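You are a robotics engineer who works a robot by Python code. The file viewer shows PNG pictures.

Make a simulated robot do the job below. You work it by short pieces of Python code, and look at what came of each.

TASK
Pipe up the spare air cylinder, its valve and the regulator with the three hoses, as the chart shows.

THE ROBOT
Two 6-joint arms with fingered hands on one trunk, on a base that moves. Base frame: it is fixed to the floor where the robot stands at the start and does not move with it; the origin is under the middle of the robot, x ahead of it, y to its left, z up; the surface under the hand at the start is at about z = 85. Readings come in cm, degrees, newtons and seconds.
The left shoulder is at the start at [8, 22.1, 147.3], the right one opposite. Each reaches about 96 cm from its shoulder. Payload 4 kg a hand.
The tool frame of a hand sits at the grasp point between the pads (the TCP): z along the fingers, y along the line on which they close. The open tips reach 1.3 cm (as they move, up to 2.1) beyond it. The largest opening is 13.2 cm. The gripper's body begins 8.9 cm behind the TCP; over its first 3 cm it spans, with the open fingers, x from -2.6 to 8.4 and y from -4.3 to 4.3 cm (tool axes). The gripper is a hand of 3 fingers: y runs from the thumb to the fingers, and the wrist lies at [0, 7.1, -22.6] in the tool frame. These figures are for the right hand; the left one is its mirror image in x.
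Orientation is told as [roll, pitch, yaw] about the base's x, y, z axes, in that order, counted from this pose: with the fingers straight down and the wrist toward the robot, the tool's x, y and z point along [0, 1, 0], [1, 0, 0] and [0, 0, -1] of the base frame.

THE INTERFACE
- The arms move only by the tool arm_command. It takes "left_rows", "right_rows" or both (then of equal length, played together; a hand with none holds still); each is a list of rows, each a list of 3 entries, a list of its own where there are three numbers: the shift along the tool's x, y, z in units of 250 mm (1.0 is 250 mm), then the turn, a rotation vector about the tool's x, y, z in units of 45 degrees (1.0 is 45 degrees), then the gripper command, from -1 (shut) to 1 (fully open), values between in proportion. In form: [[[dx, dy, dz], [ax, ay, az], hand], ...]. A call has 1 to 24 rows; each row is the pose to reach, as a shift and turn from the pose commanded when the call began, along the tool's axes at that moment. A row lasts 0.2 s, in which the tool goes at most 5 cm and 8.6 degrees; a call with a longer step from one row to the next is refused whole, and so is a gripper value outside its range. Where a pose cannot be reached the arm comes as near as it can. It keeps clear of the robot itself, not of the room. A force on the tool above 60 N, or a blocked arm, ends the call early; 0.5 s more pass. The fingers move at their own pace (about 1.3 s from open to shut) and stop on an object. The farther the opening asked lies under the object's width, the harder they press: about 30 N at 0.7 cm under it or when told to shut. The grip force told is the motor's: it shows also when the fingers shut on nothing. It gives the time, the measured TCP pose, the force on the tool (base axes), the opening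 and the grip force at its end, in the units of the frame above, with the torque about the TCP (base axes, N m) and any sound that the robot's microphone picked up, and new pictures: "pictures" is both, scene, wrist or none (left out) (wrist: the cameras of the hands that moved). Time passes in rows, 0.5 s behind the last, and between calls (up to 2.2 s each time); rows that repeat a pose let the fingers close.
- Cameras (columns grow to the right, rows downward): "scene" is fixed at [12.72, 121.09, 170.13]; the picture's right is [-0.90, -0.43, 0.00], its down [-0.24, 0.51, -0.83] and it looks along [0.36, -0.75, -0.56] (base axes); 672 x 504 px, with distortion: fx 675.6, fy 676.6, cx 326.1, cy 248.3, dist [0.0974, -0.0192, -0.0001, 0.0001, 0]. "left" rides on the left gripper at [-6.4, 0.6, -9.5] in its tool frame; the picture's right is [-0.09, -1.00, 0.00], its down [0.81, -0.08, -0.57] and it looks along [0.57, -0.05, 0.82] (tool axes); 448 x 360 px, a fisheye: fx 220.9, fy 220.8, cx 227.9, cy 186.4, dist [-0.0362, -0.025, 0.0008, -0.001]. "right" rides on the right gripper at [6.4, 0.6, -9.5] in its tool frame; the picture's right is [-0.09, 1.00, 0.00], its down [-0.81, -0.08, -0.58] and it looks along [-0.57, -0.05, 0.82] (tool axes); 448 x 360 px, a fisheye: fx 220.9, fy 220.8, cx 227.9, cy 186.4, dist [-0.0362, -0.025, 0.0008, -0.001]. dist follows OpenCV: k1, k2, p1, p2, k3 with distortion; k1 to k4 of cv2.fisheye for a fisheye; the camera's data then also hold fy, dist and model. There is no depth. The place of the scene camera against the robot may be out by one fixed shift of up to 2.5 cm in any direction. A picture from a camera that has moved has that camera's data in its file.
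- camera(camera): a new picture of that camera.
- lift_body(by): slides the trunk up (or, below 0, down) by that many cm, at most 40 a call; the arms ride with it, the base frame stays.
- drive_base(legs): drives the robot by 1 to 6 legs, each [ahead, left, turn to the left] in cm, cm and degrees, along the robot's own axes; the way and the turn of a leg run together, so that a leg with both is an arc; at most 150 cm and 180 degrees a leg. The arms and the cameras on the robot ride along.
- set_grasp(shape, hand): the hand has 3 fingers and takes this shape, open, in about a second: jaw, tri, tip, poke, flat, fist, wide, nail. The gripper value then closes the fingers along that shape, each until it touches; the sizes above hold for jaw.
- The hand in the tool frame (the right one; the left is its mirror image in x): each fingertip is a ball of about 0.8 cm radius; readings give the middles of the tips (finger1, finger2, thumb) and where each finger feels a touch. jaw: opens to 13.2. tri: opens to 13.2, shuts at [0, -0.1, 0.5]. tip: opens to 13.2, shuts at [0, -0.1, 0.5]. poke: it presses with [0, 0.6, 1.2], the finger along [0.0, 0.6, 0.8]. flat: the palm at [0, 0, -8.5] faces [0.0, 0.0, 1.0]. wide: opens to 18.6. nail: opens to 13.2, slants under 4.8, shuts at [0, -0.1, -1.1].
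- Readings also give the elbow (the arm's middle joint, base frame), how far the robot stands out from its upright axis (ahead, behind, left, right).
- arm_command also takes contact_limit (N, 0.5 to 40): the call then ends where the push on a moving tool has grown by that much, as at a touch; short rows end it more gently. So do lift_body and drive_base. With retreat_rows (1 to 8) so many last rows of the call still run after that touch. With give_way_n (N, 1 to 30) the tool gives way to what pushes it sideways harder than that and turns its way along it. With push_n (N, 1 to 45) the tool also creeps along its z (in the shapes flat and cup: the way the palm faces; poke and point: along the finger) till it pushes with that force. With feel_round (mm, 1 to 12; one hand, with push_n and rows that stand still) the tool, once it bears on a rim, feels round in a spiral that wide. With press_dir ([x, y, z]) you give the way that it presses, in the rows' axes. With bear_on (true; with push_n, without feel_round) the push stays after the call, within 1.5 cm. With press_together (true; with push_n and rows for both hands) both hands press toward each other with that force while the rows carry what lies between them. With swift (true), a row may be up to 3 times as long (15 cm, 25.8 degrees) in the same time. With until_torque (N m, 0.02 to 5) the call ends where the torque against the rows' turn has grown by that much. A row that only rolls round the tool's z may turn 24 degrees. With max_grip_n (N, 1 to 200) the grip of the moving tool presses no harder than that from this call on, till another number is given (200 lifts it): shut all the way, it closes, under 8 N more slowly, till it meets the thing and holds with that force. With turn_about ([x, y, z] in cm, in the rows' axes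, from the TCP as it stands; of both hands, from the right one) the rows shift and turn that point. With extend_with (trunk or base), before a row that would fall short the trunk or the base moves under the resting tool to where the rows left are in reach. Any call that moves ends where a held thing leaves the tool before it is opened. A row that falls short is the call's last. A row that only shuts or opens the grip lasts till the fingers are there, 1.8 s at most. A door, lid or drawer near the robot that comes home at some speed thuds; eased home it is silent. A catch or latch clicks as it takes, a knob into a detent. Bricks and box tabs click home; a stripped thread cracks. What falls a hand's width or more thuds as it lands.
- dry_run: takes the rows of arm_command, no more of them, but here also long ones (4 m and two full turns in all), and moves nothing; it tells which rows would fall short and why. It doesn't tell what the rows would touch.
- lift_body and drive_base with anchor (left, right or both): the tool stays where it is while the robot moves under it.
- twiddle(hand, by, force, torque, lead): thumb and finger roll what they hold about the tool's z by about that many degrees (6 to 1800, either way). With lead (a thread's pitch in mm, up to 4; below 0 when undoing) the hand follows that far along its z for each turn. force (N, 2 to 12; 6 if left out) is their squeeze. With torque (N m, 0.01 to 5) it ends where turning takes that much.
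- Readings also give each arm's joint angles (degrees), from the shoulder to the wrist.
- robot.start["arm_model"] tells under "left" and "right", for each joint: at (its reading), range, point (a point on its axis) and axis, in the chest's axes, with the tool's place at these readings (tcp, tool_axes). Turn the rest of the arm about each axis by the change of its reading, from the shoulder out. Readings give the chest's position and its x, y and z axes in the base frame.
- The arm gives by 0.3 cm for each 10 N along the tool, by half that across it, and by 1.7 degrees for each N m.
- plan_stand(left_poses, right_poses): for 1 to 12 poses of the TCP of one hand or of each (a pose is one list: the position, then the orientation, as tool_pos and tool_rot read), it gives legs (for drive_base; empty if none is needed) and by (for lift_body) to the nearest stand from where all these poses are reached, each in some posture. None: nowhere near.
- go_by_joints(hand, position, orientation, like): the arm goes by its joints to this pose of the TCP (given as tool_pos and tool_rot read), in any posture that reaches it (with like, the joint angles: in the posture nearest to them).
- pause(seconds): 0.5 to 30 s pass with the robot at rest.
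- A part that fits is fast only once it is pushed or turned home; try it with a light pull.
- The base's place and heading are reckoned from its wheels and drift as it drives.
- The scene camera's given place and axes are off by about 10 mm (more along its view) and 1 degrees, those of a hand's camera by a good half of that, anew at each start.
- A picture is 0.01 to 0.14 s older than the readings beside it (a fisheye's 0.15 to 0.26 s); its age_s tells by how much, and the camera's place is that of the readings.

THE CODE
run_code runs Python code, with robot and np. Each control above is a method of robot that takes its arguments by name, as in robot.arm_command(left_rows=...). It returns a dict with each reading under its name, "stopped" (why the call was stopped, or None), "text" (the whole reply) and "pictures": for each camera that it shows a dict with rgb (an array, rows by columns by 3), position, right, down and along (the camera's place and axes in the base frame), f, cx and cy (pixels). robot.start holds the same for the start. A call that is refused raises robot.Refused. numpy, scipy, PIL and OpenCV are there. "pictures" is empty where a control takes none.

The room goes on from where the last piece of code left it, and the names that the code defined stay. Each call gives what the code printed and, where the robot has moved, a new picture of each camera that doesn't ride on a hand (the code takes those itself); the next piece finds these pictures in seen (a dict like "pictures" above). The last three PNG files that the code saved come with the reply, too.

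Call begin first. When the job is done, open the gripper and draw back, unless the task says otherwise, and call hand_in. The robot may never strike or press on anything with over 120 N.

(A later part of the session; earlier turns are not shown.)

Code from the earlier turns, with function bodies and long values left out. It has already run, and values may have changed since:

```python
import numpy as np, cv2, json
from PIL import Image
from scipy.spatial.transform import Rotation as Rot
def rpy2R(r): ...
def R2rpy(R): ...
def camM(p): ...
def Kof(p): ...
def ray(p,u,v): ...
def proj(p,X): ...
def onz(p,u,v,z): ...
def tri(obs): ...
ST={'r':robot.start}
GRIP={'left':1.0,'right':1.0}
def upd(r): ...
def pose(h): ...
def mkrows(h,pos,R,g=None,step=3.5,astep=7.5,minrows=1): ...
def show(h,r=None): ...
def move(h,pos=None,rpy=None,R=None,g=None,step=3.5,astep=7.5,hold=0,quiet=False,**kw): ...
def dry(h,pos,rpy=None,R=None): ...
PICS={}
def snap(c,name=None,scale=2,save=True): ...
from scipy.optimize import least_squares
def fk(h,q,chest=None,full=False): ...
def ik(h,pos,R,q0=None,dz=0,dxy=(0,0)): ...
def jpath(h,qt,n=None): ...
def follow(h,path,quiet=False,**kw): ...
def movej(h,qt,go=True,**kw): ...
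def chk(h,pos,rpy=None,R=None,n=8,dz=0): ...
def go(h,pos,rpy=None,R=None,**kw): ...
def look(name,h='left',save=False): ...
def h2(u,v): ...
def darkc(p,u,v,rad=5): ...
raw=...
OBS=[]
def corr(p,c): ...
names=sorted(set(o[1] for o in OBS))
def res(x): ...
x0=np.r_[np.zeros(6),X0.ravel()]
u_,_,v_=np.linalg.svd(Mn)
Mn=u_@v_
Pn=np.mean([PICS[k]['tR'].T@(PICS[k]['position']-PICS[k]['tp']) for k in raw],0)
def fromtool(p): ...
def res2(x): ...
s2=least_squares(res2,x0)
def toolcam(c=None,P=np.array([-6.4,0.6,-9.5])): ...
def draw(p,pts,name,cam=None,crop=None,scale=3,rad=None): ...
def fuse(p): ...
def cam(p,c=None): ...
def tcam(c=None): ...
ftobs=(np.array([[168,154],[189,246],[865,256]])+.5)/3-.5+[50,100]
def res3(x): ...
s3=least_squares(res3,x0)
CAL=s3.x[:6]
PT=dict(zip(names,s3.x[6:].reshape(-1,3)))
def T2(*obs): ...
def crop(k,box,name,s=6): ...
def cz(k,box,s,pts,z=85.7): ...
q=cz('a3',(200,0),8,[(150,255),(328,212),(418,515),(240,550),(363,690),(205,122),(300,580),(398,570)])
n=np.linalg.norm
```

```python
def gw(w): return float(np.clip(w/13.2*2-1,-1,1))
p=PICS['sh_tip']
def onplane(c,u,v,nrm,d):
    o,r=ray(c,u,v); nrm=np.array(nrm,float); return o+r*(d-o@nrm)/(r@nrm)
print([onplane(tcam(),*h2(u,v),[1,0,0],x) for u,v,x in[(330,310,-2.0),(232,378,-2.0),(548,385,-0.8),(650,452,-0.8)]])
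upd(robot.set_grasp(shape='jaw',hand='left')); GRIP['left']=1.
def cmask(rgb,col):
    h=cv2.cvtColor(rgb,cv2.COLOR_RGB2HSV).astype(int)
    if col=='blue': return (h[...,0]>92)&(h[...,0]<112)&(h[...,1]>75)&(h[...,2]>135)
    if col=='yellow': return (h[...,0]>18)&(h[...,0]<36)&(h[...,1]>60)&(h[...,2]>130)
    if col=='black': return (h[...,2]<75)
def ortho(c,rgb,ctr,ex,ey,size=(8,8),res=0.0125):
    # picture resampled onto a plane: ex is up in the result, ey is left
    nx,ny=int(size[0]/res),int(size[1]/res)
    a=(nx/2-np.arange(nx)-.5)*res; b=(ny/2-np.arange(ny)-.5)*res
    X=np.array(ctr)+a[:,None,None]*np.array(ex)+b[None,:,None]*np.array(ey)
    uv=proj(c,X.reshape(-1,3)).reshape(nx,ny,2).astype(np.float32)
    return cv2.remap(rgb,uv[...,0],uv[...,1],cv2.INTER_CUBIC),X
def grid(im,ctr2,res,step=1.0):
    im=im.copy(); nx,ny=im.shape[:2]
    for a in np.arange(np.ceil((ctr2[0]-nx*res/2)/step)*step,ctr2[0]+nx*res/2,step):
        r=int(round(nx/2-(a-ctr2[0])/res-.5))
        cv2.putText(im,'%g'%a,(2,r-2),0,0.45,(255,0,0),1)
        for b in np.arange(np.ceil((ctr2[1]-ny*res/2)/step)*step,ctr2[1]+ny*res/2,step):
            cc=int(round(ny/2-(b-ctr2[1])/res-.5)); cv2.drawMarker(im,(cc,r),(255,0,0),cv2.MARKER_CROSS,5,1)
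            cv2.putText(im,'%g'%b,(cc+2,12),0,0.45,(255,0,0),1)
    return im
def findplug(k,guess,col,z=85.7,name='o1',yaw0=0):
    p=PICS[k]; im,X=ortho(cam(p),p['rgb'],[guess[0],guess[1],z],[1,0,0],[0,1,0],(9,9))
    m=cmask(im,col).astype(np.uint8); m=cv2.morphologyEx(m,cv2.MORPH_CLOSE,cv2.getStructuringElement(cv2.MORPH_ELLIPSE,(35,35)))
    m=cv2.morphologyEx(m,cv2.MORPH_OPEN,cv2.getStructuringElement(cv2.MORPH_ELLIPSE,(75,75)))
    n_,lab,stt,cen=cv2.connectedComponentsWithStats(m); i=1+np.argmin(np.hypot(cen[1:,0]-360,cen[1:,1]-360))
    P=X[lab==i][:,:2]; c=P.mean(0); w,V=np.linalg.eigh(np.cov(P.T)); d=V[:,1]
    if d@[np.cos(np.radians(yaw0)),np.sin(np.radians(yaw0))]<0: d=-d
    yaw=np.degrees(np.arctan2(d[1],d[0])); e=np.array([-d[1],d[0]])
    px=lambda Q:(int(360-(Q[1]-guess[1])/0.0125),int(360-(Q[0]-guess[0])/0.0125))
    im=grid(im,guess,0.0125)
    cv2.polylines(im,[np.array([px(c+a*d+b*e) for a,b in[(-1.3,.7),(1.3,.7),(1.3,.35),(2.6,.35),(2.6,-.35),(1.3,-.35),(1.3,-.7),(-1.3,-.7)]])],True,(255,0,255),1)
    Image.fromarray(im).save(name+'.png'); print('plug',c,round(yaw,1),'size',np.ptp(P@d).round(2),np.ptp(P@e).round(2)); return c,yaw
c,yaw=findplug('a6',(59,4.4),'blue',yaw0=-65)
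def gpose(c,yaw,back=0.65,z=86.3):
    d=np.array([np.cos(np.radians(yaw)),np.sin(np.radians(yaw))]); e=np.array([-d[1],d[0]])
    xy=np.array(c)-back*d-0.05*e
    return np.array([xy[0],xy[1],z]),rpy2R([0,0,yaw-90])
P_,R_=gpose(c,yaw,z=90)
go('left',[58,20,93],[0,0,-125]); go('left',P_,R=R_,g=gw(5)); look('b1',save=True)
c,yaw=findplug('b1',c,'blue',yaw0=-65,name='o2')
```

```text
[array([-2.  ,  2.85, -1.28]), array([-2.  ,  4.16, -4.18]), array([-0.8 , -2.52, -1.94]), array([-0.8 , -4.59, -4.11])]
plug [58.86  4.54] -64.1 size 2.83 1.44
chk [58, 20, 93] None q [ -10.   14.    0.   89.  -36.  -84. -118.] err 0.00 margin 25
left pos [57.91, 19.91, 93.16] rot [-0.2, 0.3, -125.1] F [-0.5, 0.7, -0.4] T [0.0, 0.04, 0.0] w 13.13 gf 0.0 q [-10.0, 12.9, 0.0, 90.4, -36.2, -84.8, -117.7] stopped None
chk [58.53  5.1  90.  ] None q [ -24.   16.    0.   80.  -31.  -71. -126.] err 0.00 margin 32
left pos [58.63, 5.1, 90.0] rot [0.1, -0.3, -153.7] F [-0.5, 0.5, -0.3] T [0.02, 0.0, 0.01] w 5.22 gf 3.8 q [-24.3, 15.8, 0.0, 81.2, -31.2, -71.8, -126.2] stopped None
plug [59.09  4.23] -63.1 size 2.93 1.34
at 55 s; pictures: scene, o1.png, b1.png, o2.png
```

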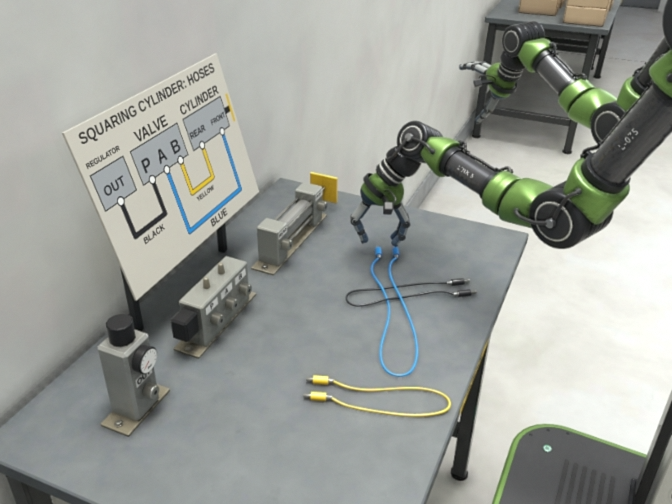

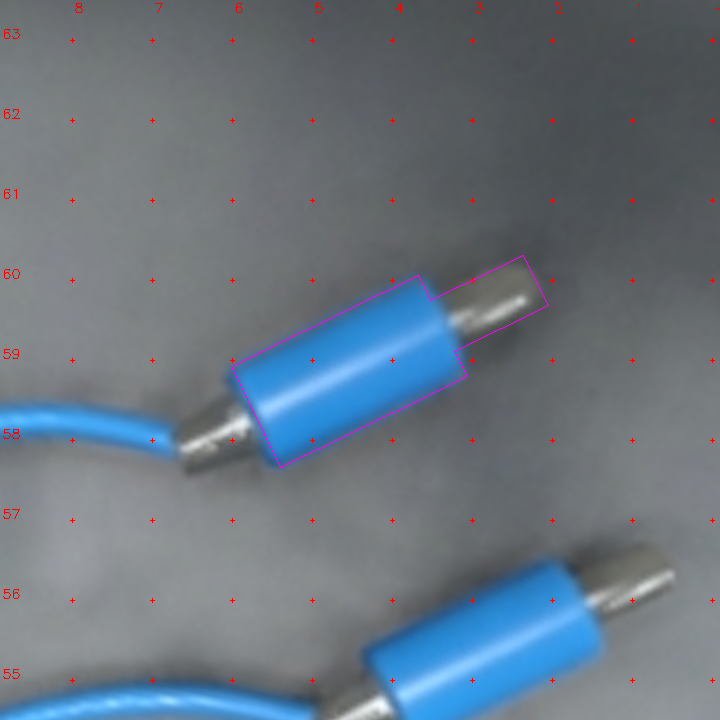

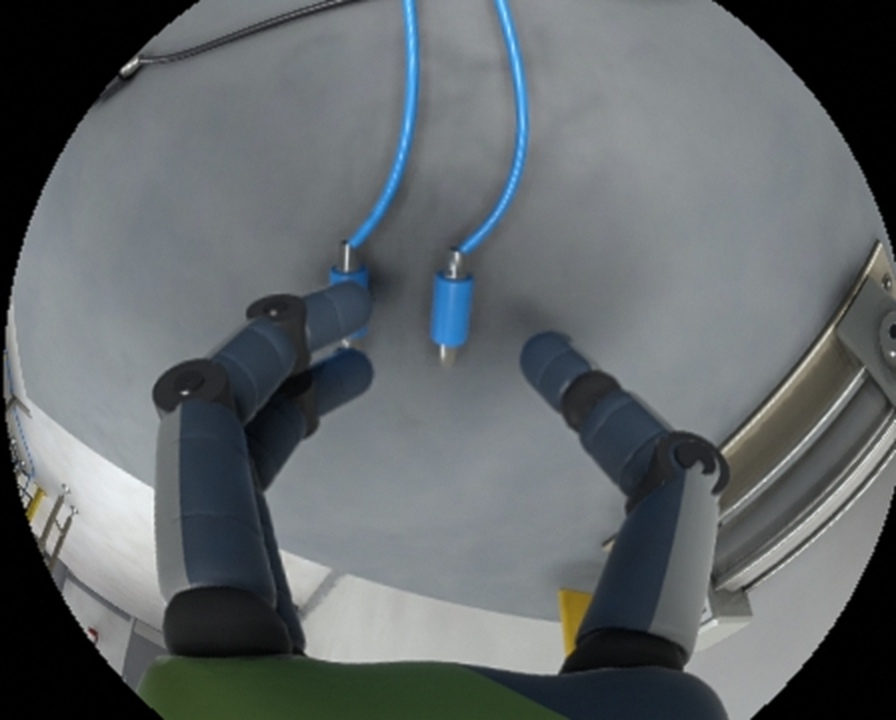

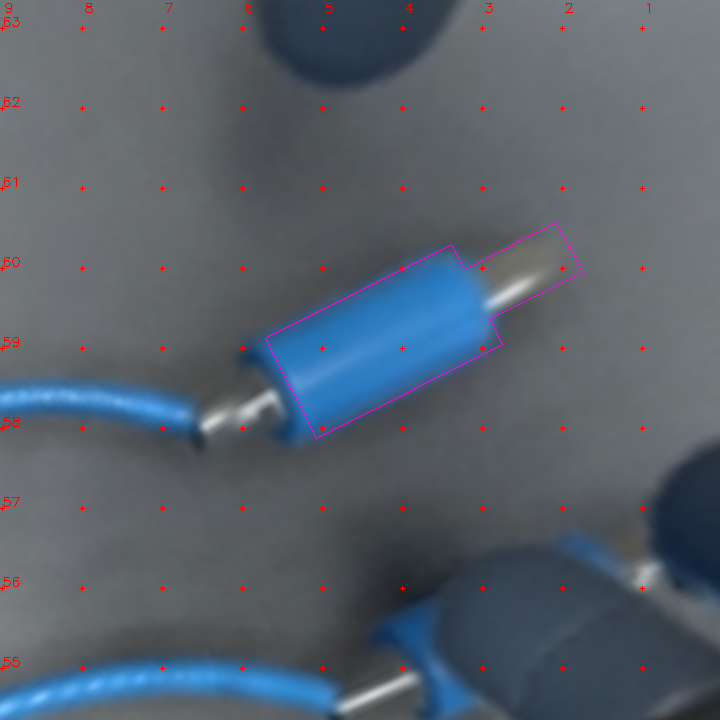

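```python
c=np.array([58.95,4.48]);yaw=-64
P_,R_=gpose(c,yaw,back=0.6,z=87.6)
move('left',g=gw(2.5),hold=2,quiet=True)
move('left',P_,R=R_,step=1.5)
look('b2',save=True)
P_,R_=gpose(c,yaw,back=0.6,z=85.9)
r=move('left',P_,R=R_,step=0.15,contact_limit=3)
print(r['text'][:900])
look('b3',save=True)
```

```text
left pos [58.81, 4.86, 87.58] rot [0.1, 0.1, -153.9] F [-0.2, 0.4, 0.3] T [0.04, 0.0, -0.01] w 2.51 gf 0.0 q [-24.6, 16.2, 0.0, 76.7, -32.4, -68.1, -123.5] stopped None
left pos [58.67, 4.88, 86.53] rot [0.0, 0.0, -153.9] F [1.0, 0.1, 2.2] T [0.01, -0.02, 0.03] w 2.36 gf 0.1 q [-24.6, 16.3, 0.0, 74.7, -32.9, -66.6, -122.5] stopped stopped in row 11 (left hand): the force on the tool changed by as much as was asked; the commanded pose now lies on the row's line, as far along as the tool got
time: 60.8
left_tool_pos: [58.67, 4.88, 86.53]
left_tool_rot: [0.0, 0.0, -153.9]
left_ft_force: [1.0, 0.1, 2.2]
left_ft_torque: [0.01, -0.02, 0.03]
left_gripper_width: 2.36
left_grip_force: 0.1
left_shape: jaw
left_fingertips: [[-1.2, 1.95, 0.53], [1.21, 2.03, 0.52], [-0.04, -2.12, 0.41]]
left_touch: [[-1.29, 2.01, 1.51], -, [-0.11, -2.28, 1.47]]
left_joint angles: [-24.6, 16.3, 0.0, 74.7, -32.9, -66.6, -122.5]
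left_elbow: [20.81, 16.32, 112.32]
right_tool_pos: [57.11, -56.36, 102.22]
right_tool_rot: [-0.4, -56.8, -34.7]
right_ft_force: [-0.6, 0.0, -0.1]
right_ft_torque: [0.03, -0.01, 0.0]
right_gripper_width: 13.17
right_grip_force: 0.1
right_shape: jaw
right_fingertips: [[1.22, 7.33, 0.44], [-1.16, 7.41, 0.5], [0.04, -7.52, 0.38]]
right_joint angles: [34.8, 11.9, 0.0, 100.1, -0.2, -95.0, 0.1]
right_elbow: [17.45, -28.53, 111.32]
left joints allow a turn about the tool's z of: [40.0, -3
at 61 s; pictures: scene, b2.png, b3.png
```

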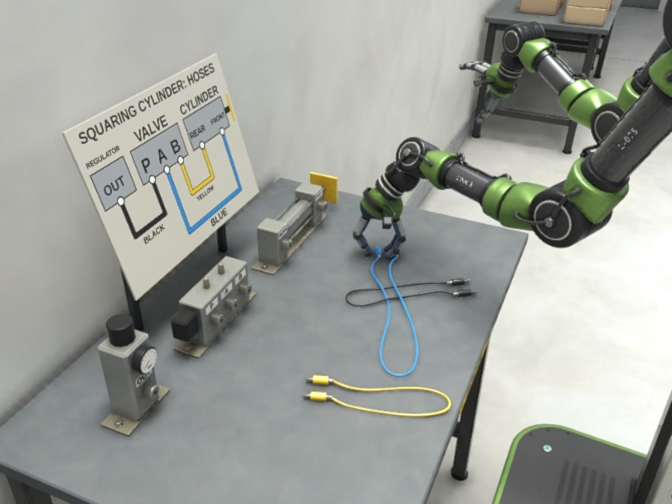

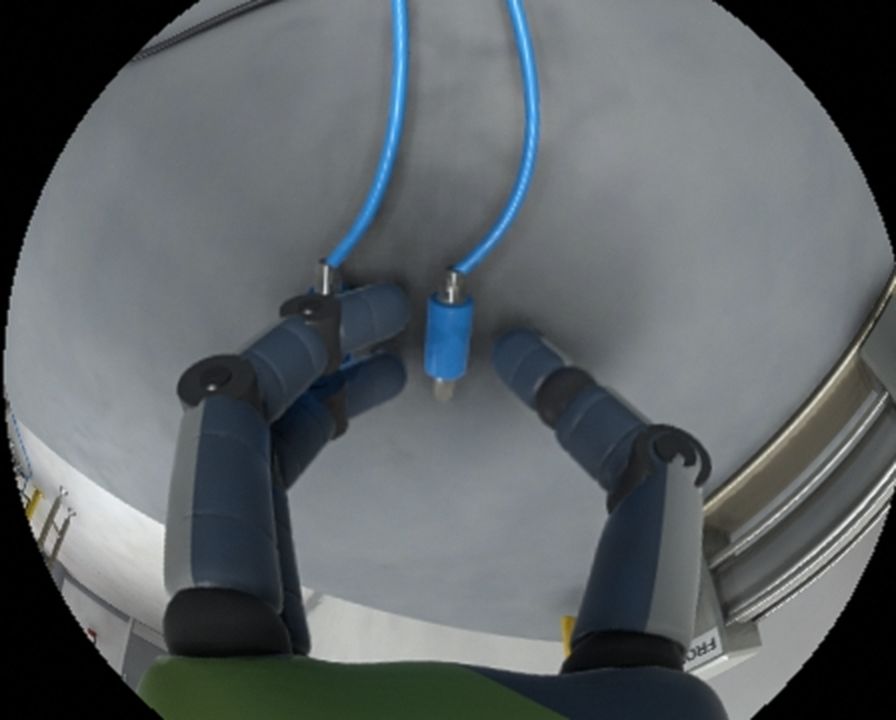

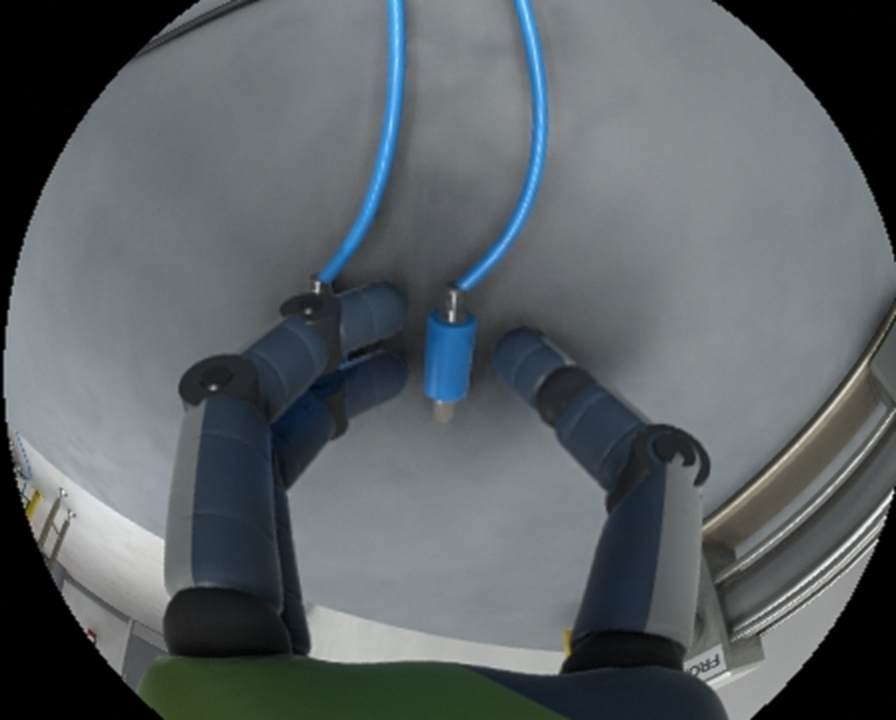

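```python
def cyl_outline(c,o,d,x0,x1,r):
    d=np.array(d,float);d/=np.linalg.norm(d); a=np.cross(d,[0,0,1.]);a/=np.linalg.norm(a);b=np.cross(d,a)
    t=np.linspace(0,2*np.pi,48,endpoint=False); ring=r*(np.outer(np.cos(t),a)+np.outer(np.sin(t),b))
    return proj(c,np.array(o)+d*x0+ring),proj(c,np.array(o)+d*x1+ring)
def toolview(k,name,z=0.75,ctr=(0.8,0),size=(8,7)):
    im,X=ortho(tcam(),PICS[k]['rgb'],[ctr[0],ctr[1],z],[1,0,0],[0,1,0],size,0.01)
    im=np.clip(255*(im/255.)**0.75,0,255).astype(np.uint8)
    im=grid(im,ctr,0.01); Image.fromarray(im).save(name+'.png')
def info(r=None,h='left'):
    r=r or ST['r']; print({k:v for k,v in r.items() if k.startswith(h) and any(s in k for s in('finger','touch','mean','width','grip_force'))},[l for l in r['text'].split('\n') if not l.startswith(('left_','right_','time','trunk','robot x','stands','chest','left joints','right joints'))])
toolview('b3','v0')
r=move('left',g=-1,hold=4,max_grip_n=30); info()
look('b4',save=True); toolview('b4','v1')
```

```text
left pos [58.64, 4.87, 86.49] rot [0.0, 0.0, -154.0] F [-1.1, -0.1, -0.5] T [0.0, 0.02, 0.01] w 0.96 gf 21.0 q [-24.6, 16.3, 0.0, 74.7, -32.9, -66.5, -122.4] stopped None
{'left_mean force': [0.11, 0.0, 0.51], 'left_gripper_width': 0.96, 'left_grip_force': 21.0, 'left_fingertips': [[-1.16, 1.28, 0.49], [1.2, 1.27, 0.45], [-0.03, -0.93, 0.31]], 'left_touch': [[-0.85, 0.87, 0.63], [1.17, 0.74, 0.54], [0.07, -0.43, 0.41]]} []
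at 64 s; pictures: scene, v0.png, b4.png, v1.png
```

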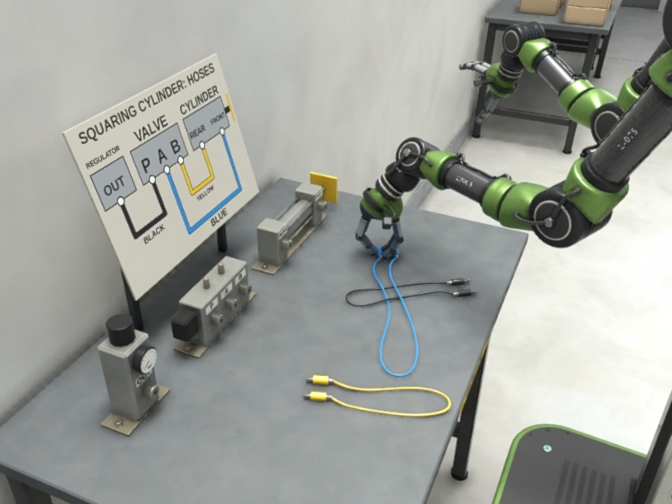

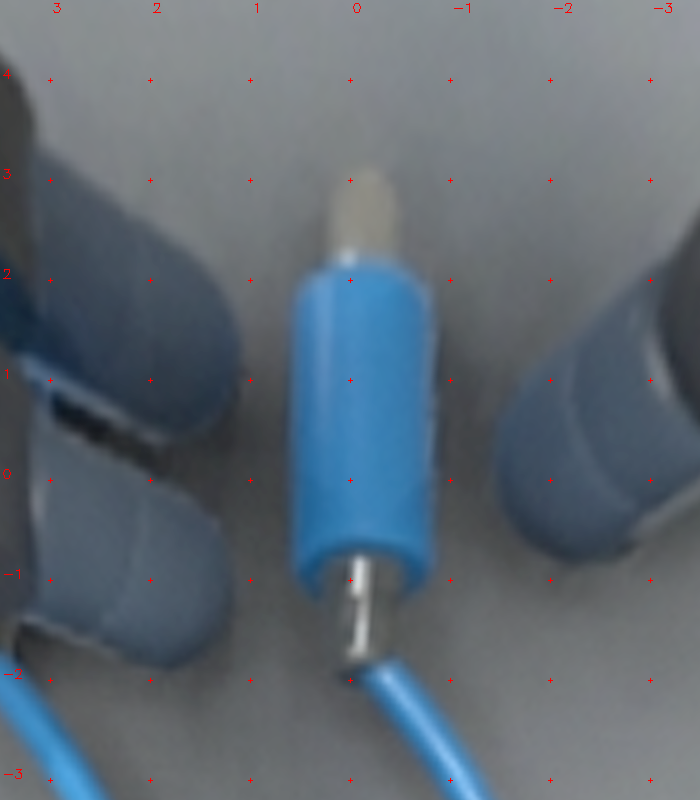

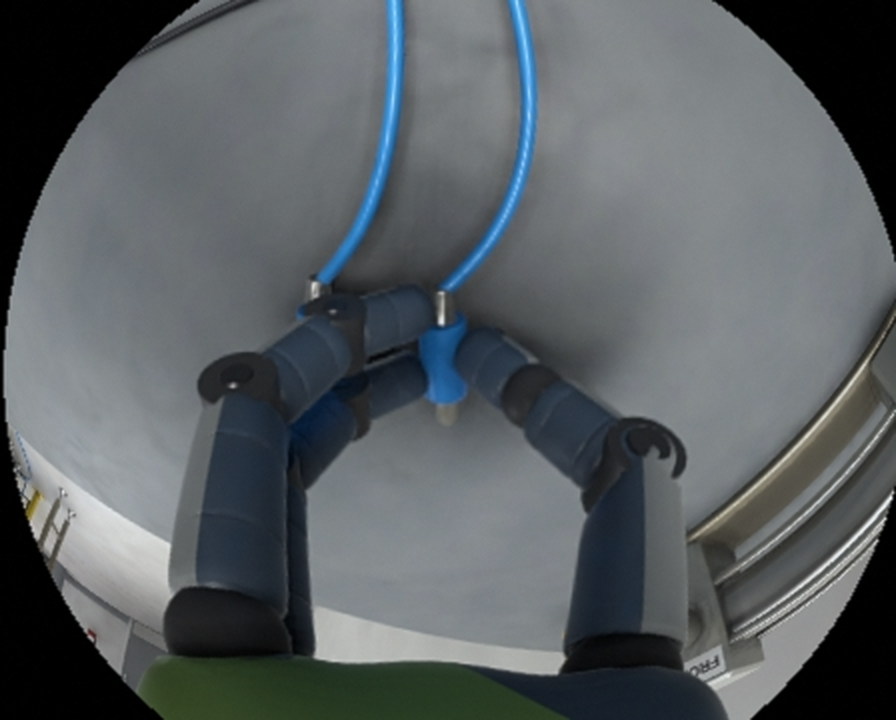

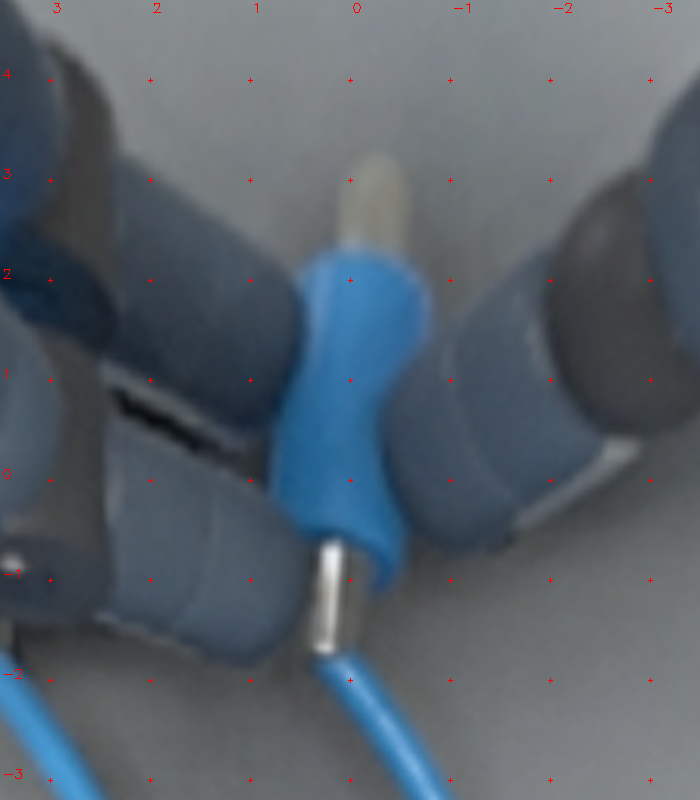

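```python
p,R=pose('left')
move('left',p+[0,0,2],step=0.5); info()
move('left',p+[0,0,5],step=1); info()
look('b5',save=True); toolview('b5','v1')
```

```text
left pos [58.71, 4.96, 88.43] rot [0.0, 0.0, -154.0] F [0.5, -0.2, 0.0] T [-0.02, -0.02, 0.0] w 0.96 gf 21.2 q [-24.5, 16.1, 0.0, 78.3, -32.1, -69.3, -124.5] stopped None
{'left_gripper_width': 0.96, 'left_grip_force': 21.2, 'left_fingertips': [[-1.16, 1.28, 0.49], [1.26, 1.12, 0.51], [-0.03, -0.93, 0.31]], 'left_touch': [[-0.88, 0.93, 0.61], [1.08, 0.72, 0.68], [0.18, -0.52, 0.5]]} []
left pos [58.55, 4.78, 91.54] rot [0.0, 0.0, -153.9] F [-1.0, -0.7, -0.8] T [0.04, -0.01, 0.05] w 0.96 gf 21.0 q [-24.7, 16.0, 0.0, 83.5, -31.2, -73.9, -127.2] stopped None
{'left_gripper_width': 0.96, 'left_grip_force': 21.0, 'left_fingertips': [[-1.16, 1.28, 0.49], [1.26, 1.12, 0.51], [-0.03, -0.93, 0.31]], 'left_touch': [[-0.75, 0.92, 0.62], [1.03, 0.69, 0.57], [0.1, -0.49, 0.54]]} []
at 67 s; pictures: scene, b5.png, v1.png
```

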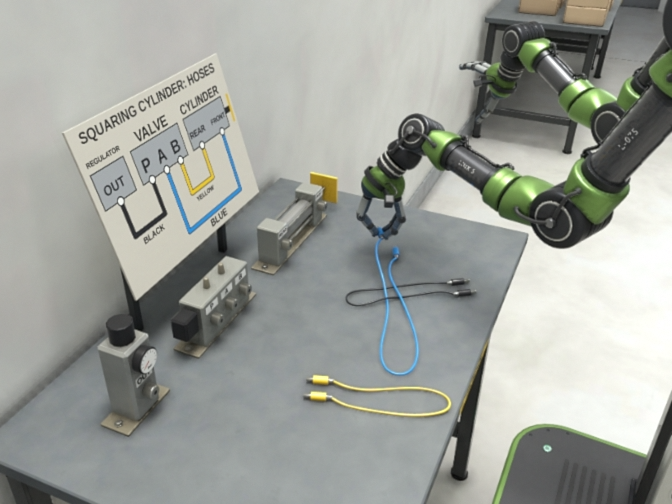

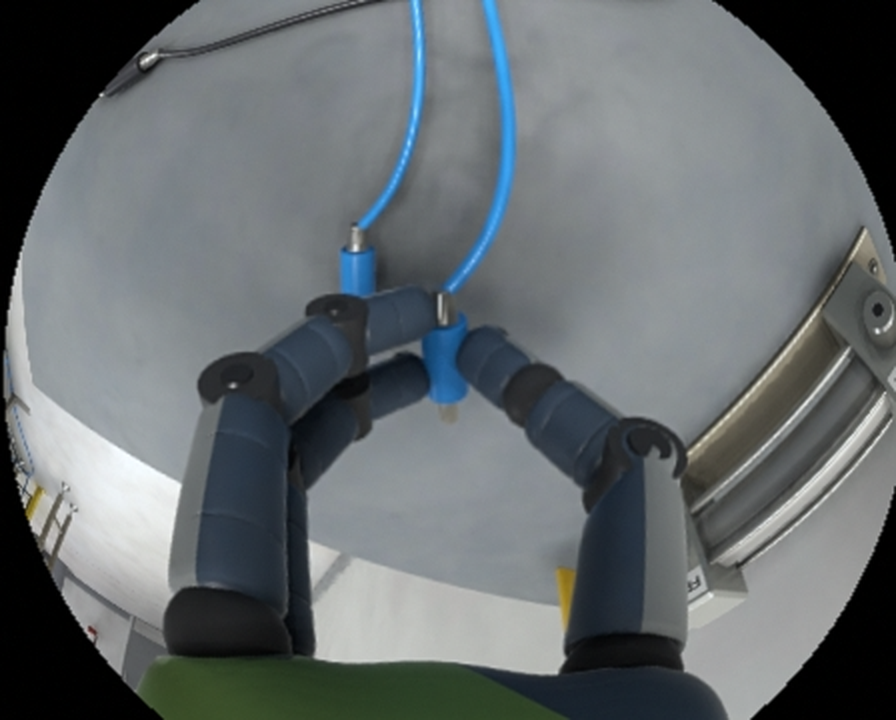

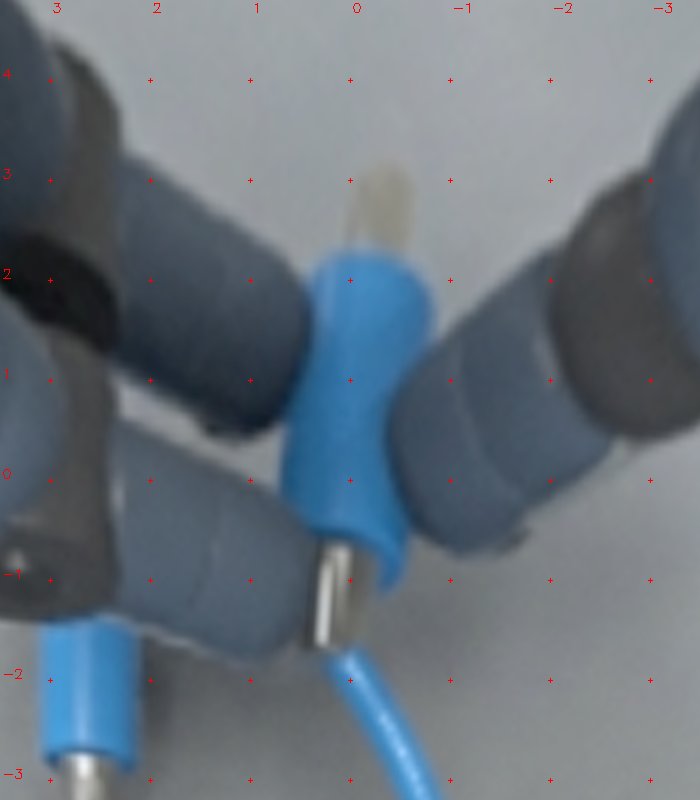

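```python
PY=dict(A=1.2,B=1.2,P=1.2,REAR=2.1,FRONT=2.1,OUT=0.)
HP=dict(tip=np.array([3.15,-0.33,0.8]),d=np.array([np.cos(np.radians(5.1)),-np.sin(np.radians(5.1)),0]))
def pdir(n): a=np.radians(PY[n]); return np.array([np.cos(a),np.sin(a),0])
def ipose(n,gap,off=(0,0,0)):
    d=HP['d']/np.linalg.norm(HP['d']); z=np.array([0,0,1.]); z=z-d*(z@d); z/=np.linalg.norm(z)
    Mt=np.array([d,np.cross(z,d),z]).T
    D=pdir(n); Z=np.array([0,0,-1.]); Mb=np.array([D,np.cross(Z,D),Z]).T
    R=Mb@Mt.T
    return PT[n]+np.array(off)-gap*D-R@HP['tip'],R
def overlay(k,n,name,s=8):
    p=PICS[k]; tc=tcam(); c=cam(p)
    im=cv2.resize(p['rgb'],None,fx=s,fy=s,interpolation=cv2.INTER_CUBIC); im=np.clip(255*(im/255.)**0.7,0,255).astype(np.uint8)
    pl=lambda P,col:cv2.polylines(im,[((P+.5)*s-.5).round().astype(np.int32)],True,col,1)
    for x0,x1,r in[(-3.9,-1.3,0.7),(-0.35,-0.35,0.35),(-4.9,-4.9,0.3)]:
        for P in cyl_outline(tc,HP['tip'],HP['d'],x0,x1,r): pl(P,(255,0,255))
    for a in np.arange(0,3.1,0.5):
        uv=proj(tc,HP['tip']+a*HP['d'])[0]; cv2.drawMarker(im,tuple(((uv+.5)*s-.5).round().astype(int).tolist()),(255,255,0),cv2.MARKER_CROSS,5,1)
    if n:
        for r in(0.37,1.1): pl(cyl_outline(c,PT[n],pdir(n),0,0,r)[0],(255,0,0))
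    Image.fromarray(im[135*s:265*s,165*s:285*s]).save(name+'.png')
def holecheck(k,n,rad=5):
    p=PICS[k]; c=cam(p); uv=proj(c,PT[n])[0]; u,v=darkc(p,uv[0],uv[1],rad)
    H=onplane(c,u,v,pdir(n),PT[n]@pdir(n)); t,R=fuse(p); tip=t+R@HP['tip']; d=R@HP['d']
    gap=(PT[n]-tip)@pdir(n); hit=tip+d*gap/(d@pdir(n))
    print('hole px',np.round([u,v],1),'pred',uv.round(1),'hole',H,'gap %.2f'%gap,'hole - axis',H-hit,'dir',d.round(3)); return H-hit,gap
P_,R_=ipose('A',2.0); print(P_,R2rpy(R_))
go('left',[62,20,93.5],[0,0,-120],step=2.5)
go('left',P_+[-2,0,0.5],R=R_,step=2.5)
go('left',P_,R=R_,step=1)
look('b6',save=True); overlay('b6','A','v1'); holecheck('b6','A'); info()
```

```text
[68.32 39.71 91.26] [  0.    0.  -93.9]
chk [62, 20, 93.5] None q [  -9.   21.    0.   79.  -37.  -85. -113.] err 0.00 margin 30
left pos [62.19, 20.26, 93.5] rot [0.0, 0.1, -120.0] F [0.1, -0.9, -0.1] T [-0.01, 0.0, -0.01] w 1.02 gf 20.7 q [-9.0, 20.2, 0.0, 80.7, -37.2, -85.1, -112.9] stopped None
chk [66.32 39.71 91.76] None q [  11.   35.    0.   53.  -39.  -80. -100.] err 0.00 margin 31
left pos [66.25, 39.62, 91.6] rot [0.1, -0.1, -94.0] F [1.3, -0.5, 0.1] T [0.01, -0.02, 0.02] w 0.93 gf 20.9 q [10.4, 34.2, 0.0, 55.5, -39.0, -80.4, -100.8] stopped None
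chk [68.32 39.71 91.26] None q [ 10.  41.   0.  43. -40. -76. -97.] err 0.00 margin 36
left pos [68.24, 39.77, 91.25] rot [0.0, -0.1, -94.0] F [0.2, -0.7, 0.2] T [-0.01, 0.02, 0.02] w 0.93 gf 21.4 q [10.2, 39.2, 0.0, 46.1, -39.6, -77.3, -97.9] stopped None
hole px [223.7 231.6] pred [223.6 230.5] hole [73.49 39.87 90.57] gap 1.99 hole - axis [ 0.   -0.01  0.11] dir [1.   0.02 0.  ]
{'left_mean force': [0.14, -0.24, -0.19], 'left_gripper_width': 0.93, 'left_grip_force': 21.4, 'left_fingertips': [[-1.19, 1.06, 0.41], [1.2, 1.16, 0.48], [0.03, -1.03, 0.4]], 'left_touch': [[-0.92, 0.73, 0.47], [1.21, 0.61, 0.64], [0.08, -0.55, 0.51]]} []
at 73 s; pictures: scene, b6.png, v1.png
```

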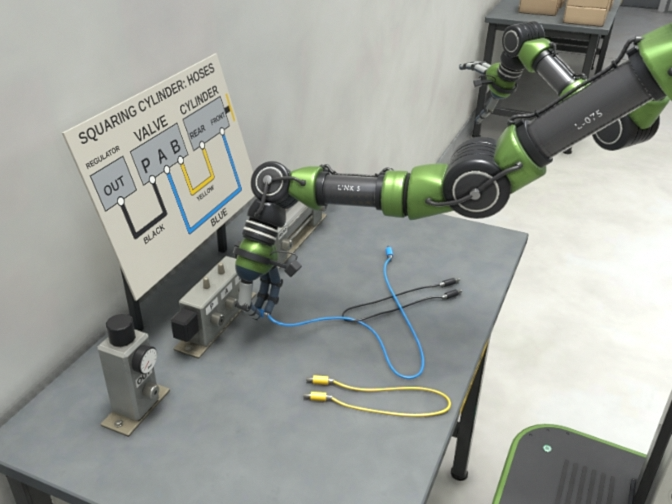

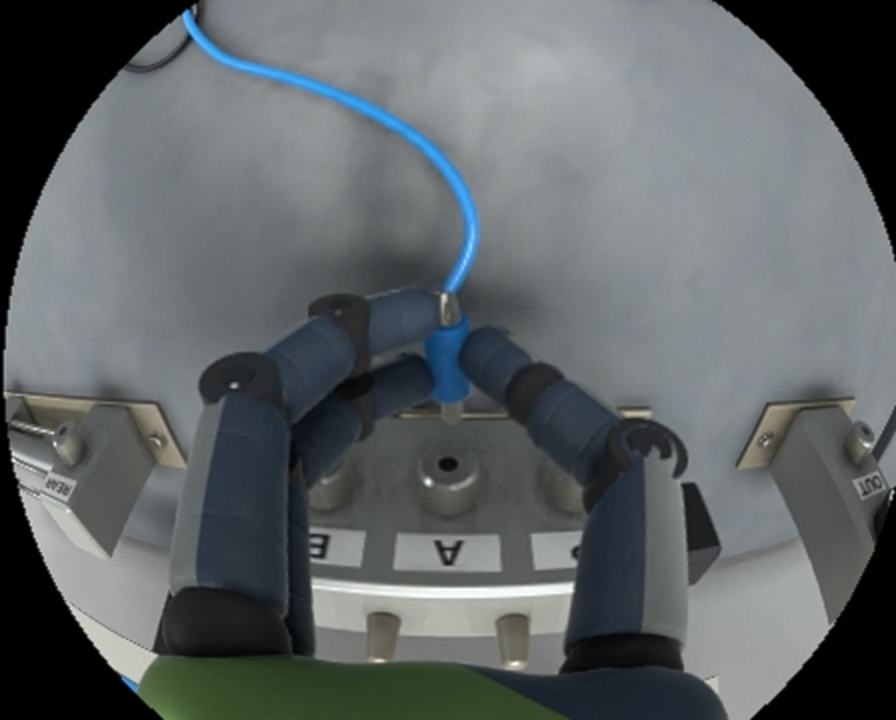

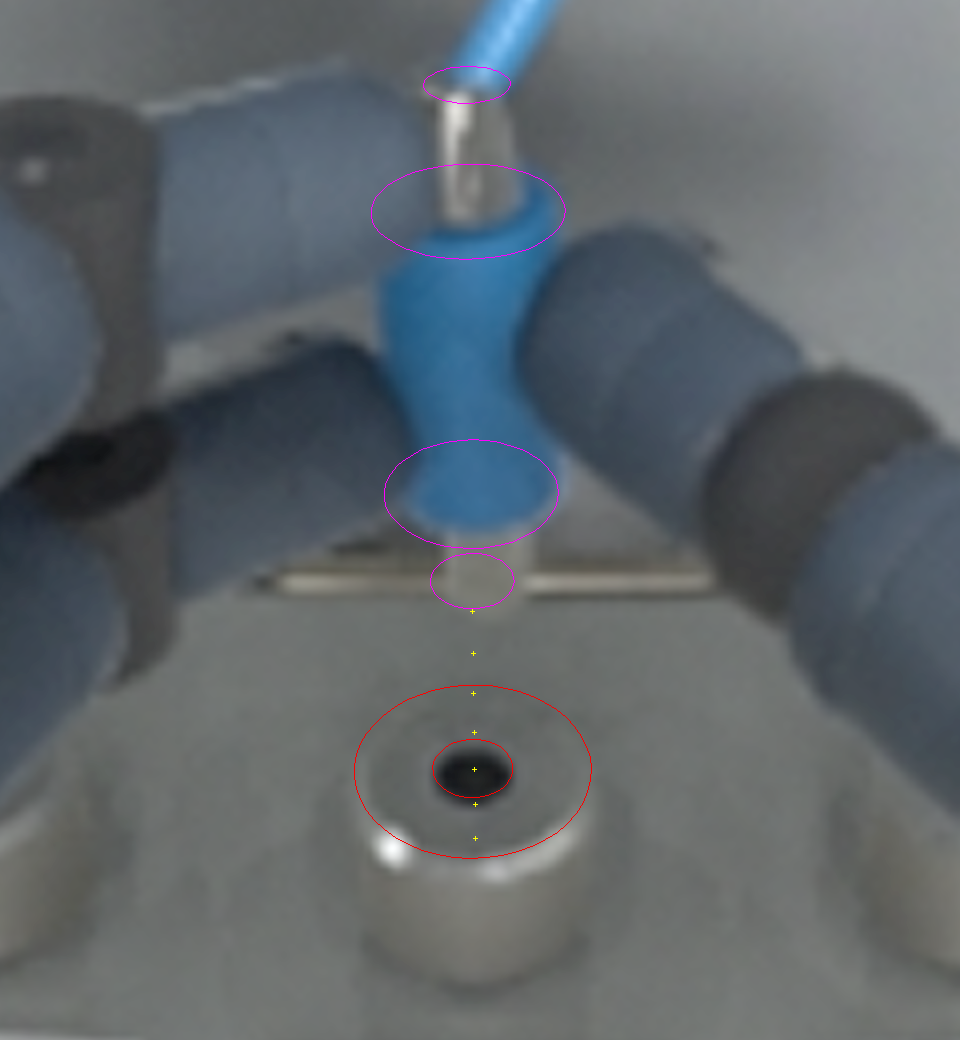

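```python
def ov2px(u,v,s=8): return 165+(u+.5)/s-.5,135+(v+.5)/s-.5
def sethp(tail,tip,z=0.8):
    a=onplane(tcam(),*ov2px(*tail),[0,0,1],z); b=onplane(tcam(),*ov2px(*tip),[0,0,1],z)
    d=(b-a)/np.linalg.norm(b-a); print('tail',a,'tip',b,'len %.2f'%np.linalg.norm(b-a),'skew %.1f'%np.degrees(np.arctan2(d[1],d[0])))
    return a,b,d
a,b,d=sethp((475,88),(489,615))
HP=dict(tip=b,d=d)
P_,R_=ipose('A',0.8,(0,0,0.05)); move('left',P_,R=R_,step=0.5)
look('b7'); overlay('b7','A','v1'); holecheck('b7','A',4); info()
```

```text
tail [-1.7   0.04  0.8 ] tip [ 3.18 -0.48  0.8 ] len 4.92 skew -6.1
left pos [69.43, 39.58, 91.46] rot [0.0, 0.0, -94.5] F [-0.4, -0.4, -0.5] T [-0.01, -0.04, 0.01] w 0.93 gf 21.4 q [9.9, 42.3, 0.0, 40.6, -40.0, -75.3, -96.5] stopped None
hole px [225.9 219.3] pred [225.1 218.7] hole [73.49 39.93 90.52] gap 0.81 hole - axis [ 0.   -0.   -0.06] dir [ 1.    0.03 -0.  ]
{'left_mean force': [-0.16, 0.06, -0.5], 'left_gripper_width': 0.93, 'left_grip_force': 20.8, 'left_fingertips': [[-1.19, 1.06, 0.41], [1.2, 1.16, 0.48], [0.03, -1.03, 0.4]], 'left_touch': [[-0.98, 0.72, 0.5], [1.11, 0.6, 0.61], [0.09, -0.65, 0.55]]} []
at 75 s; pictures: scene, v1.png
```

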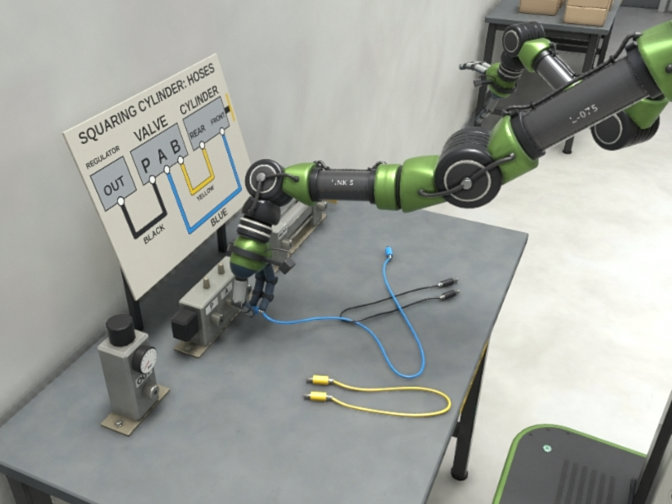

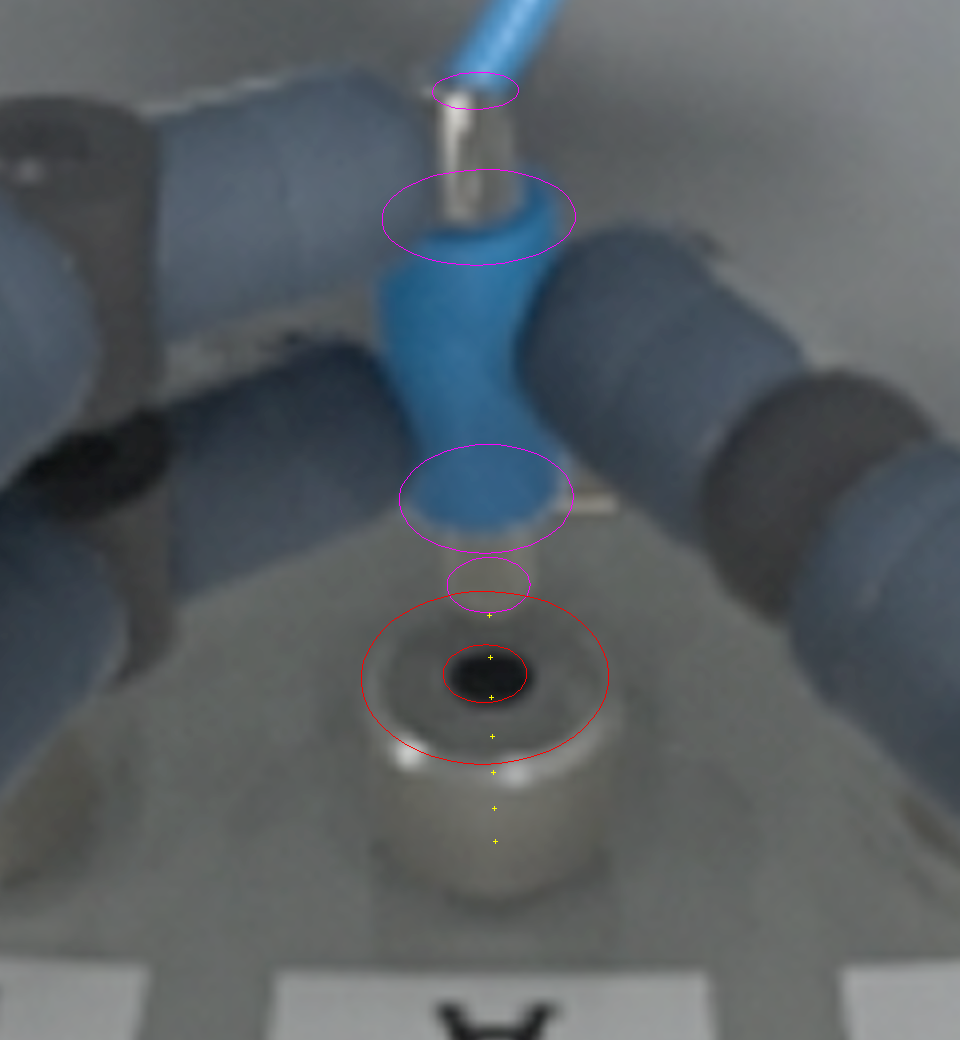

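```python
def depth(n):
    t,R=pose('left'); tip=t+R@HP['tip']; v=tip-PT[n]; d=v@pdir(n); print('depth %.2f'%d,'off',v-d*pdir(n)); return d
def adv(n,dist,lim,step=0.1,**kw):
    p,R=pose('left'); v=R.T@pdir(n); N=int(min(22,max(2,np.ceil(abs(dist)/step))))
    rows=[[list(map(float,v*dist*i/N/25)),[0,0,0],GRIP['left']] for i in range(1,N+1)]; rows+=[rows[-1]]*2
    if lim: kw['contact_limit']=lim
    r=upd(robot.arm_command(left_rows=rows,**kw)); show('left'); info(); depth(n); return r
adv('A',1.8,6)
look('b8'); overlay('b8','A','v1')
```

```text
left pos [71.06, 39.6, 91.34] rot [-0.5, 0.0, -94.7] F [-2.0, -0.2, 1.7] T [-0.03, 0.04, 0.05] w 0.85 gf 28.4 q [9.6, 49.1, 0.0, 27.6, -41.3, -71.1, -92.4] stopped stopped in row 20 (left hand): the force on the tool changed by as much as was asked; the commanded pose now lies on the row's line, as far along as the tool got
{'left_mean force': [-6.17, -1.91, 1.76], 'left_gripper_width': 0.85, 'left_grip_force': 28.4, 'left_fingertips': [[-1.25, 0.92, 0.26], [1.22, 0.86, 0.31], [-0.04, -0.99, 0.27]], 'left_touch': [[-1.11, 0.65, 0.98], [1.16, 0.47, 0.58], [0.11, -0.46, 0.65]]} ["stopped in row 20 (left hand): the force on the tool changed by as much as was asked; the commanded pose now lies on the row's line, as far along as the tool got"]
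depth 0.77 off [ 0.   -0.07  0.05]
at 80 s; pictures: scene, v1.png
```

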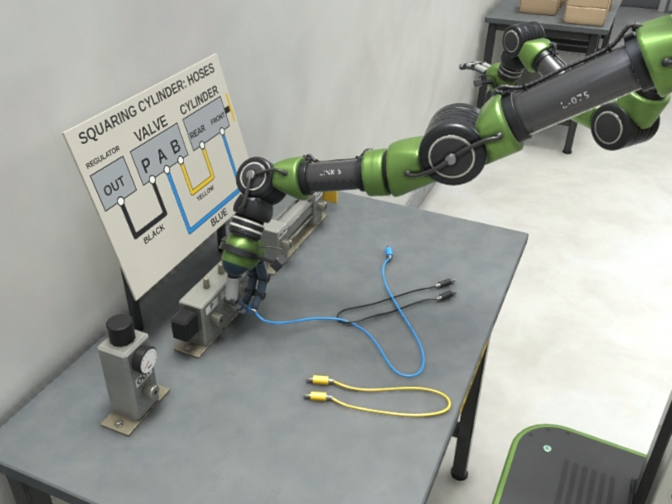

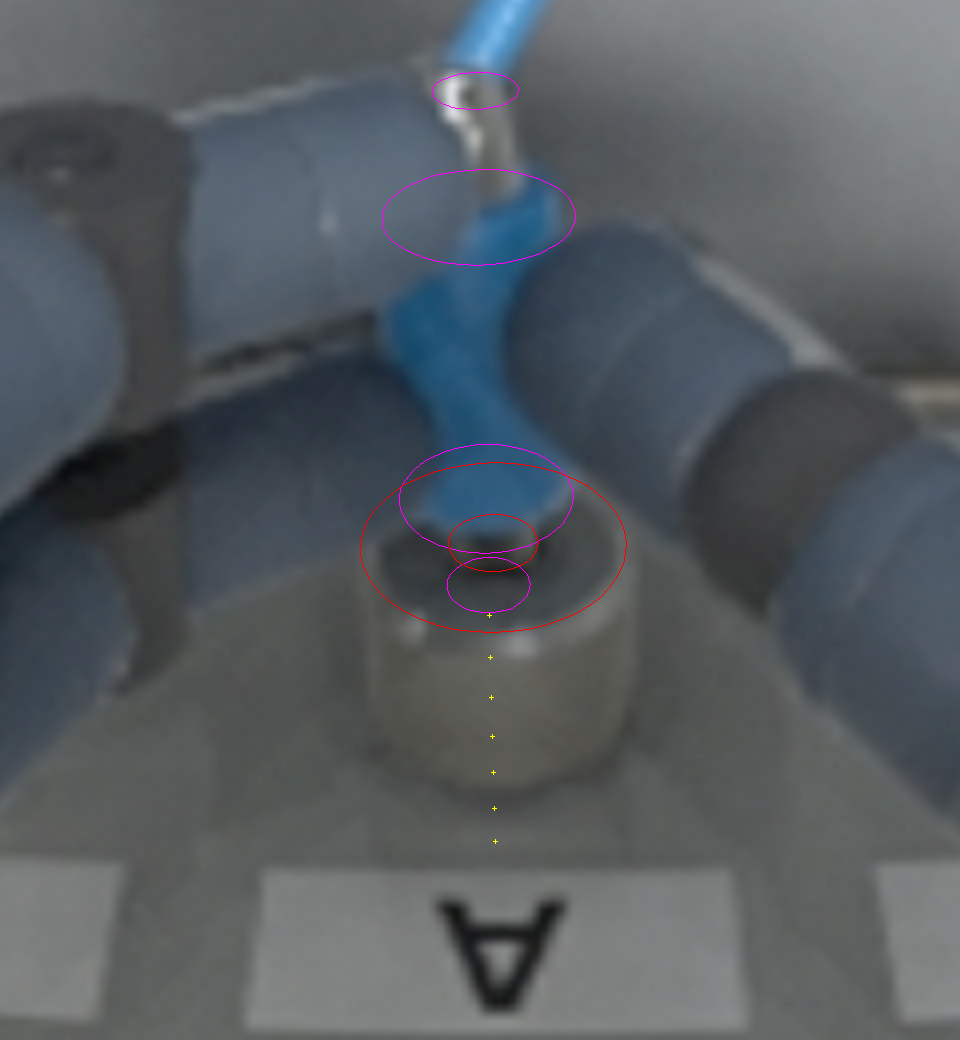

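```python
adv('A',0.9,14,step=0.06)
look('b9'); overlay('b9','A','v1')
```

```text
left pos [71.2, 39.65, 91.3] rot [-1.1, 0.1, -94.8] F [-8.7, 0.0, 4.1] T [-0.04, -0.01, -0.1] w 0.91 gf 5.2 q [9.5, 53.0, 0.0, 19.6, -42.4, -68.4, -89.9] stopped stopped in row 15 (left hand): the force on the tool changed by as much as was asked; the commanded pose now lies on the row's line, as far along as the tool got
{'left_gripper_width': 0.91, 'left_grip_force': 5.2, 'left_fingertips': [[-1.19, 1.06, 0.32], [1.21, 1.14, 0.36], [-0.06, -1.06, 0.38]], 'left_touch': [[-0.72, 0.74, 1.0], [1.03, 0.54, 0.69], [0.2, -0.49, 0.69]]} ["stopped in row 15 (left hand): the force on the tool changed by as much as was asked; the commanded pose now lies on the row's line, as far along as the tool got"]
depth 0.91 off [ 0.   -0.03 -0.02]
at 85 s; pictures: scene, v1.png
```

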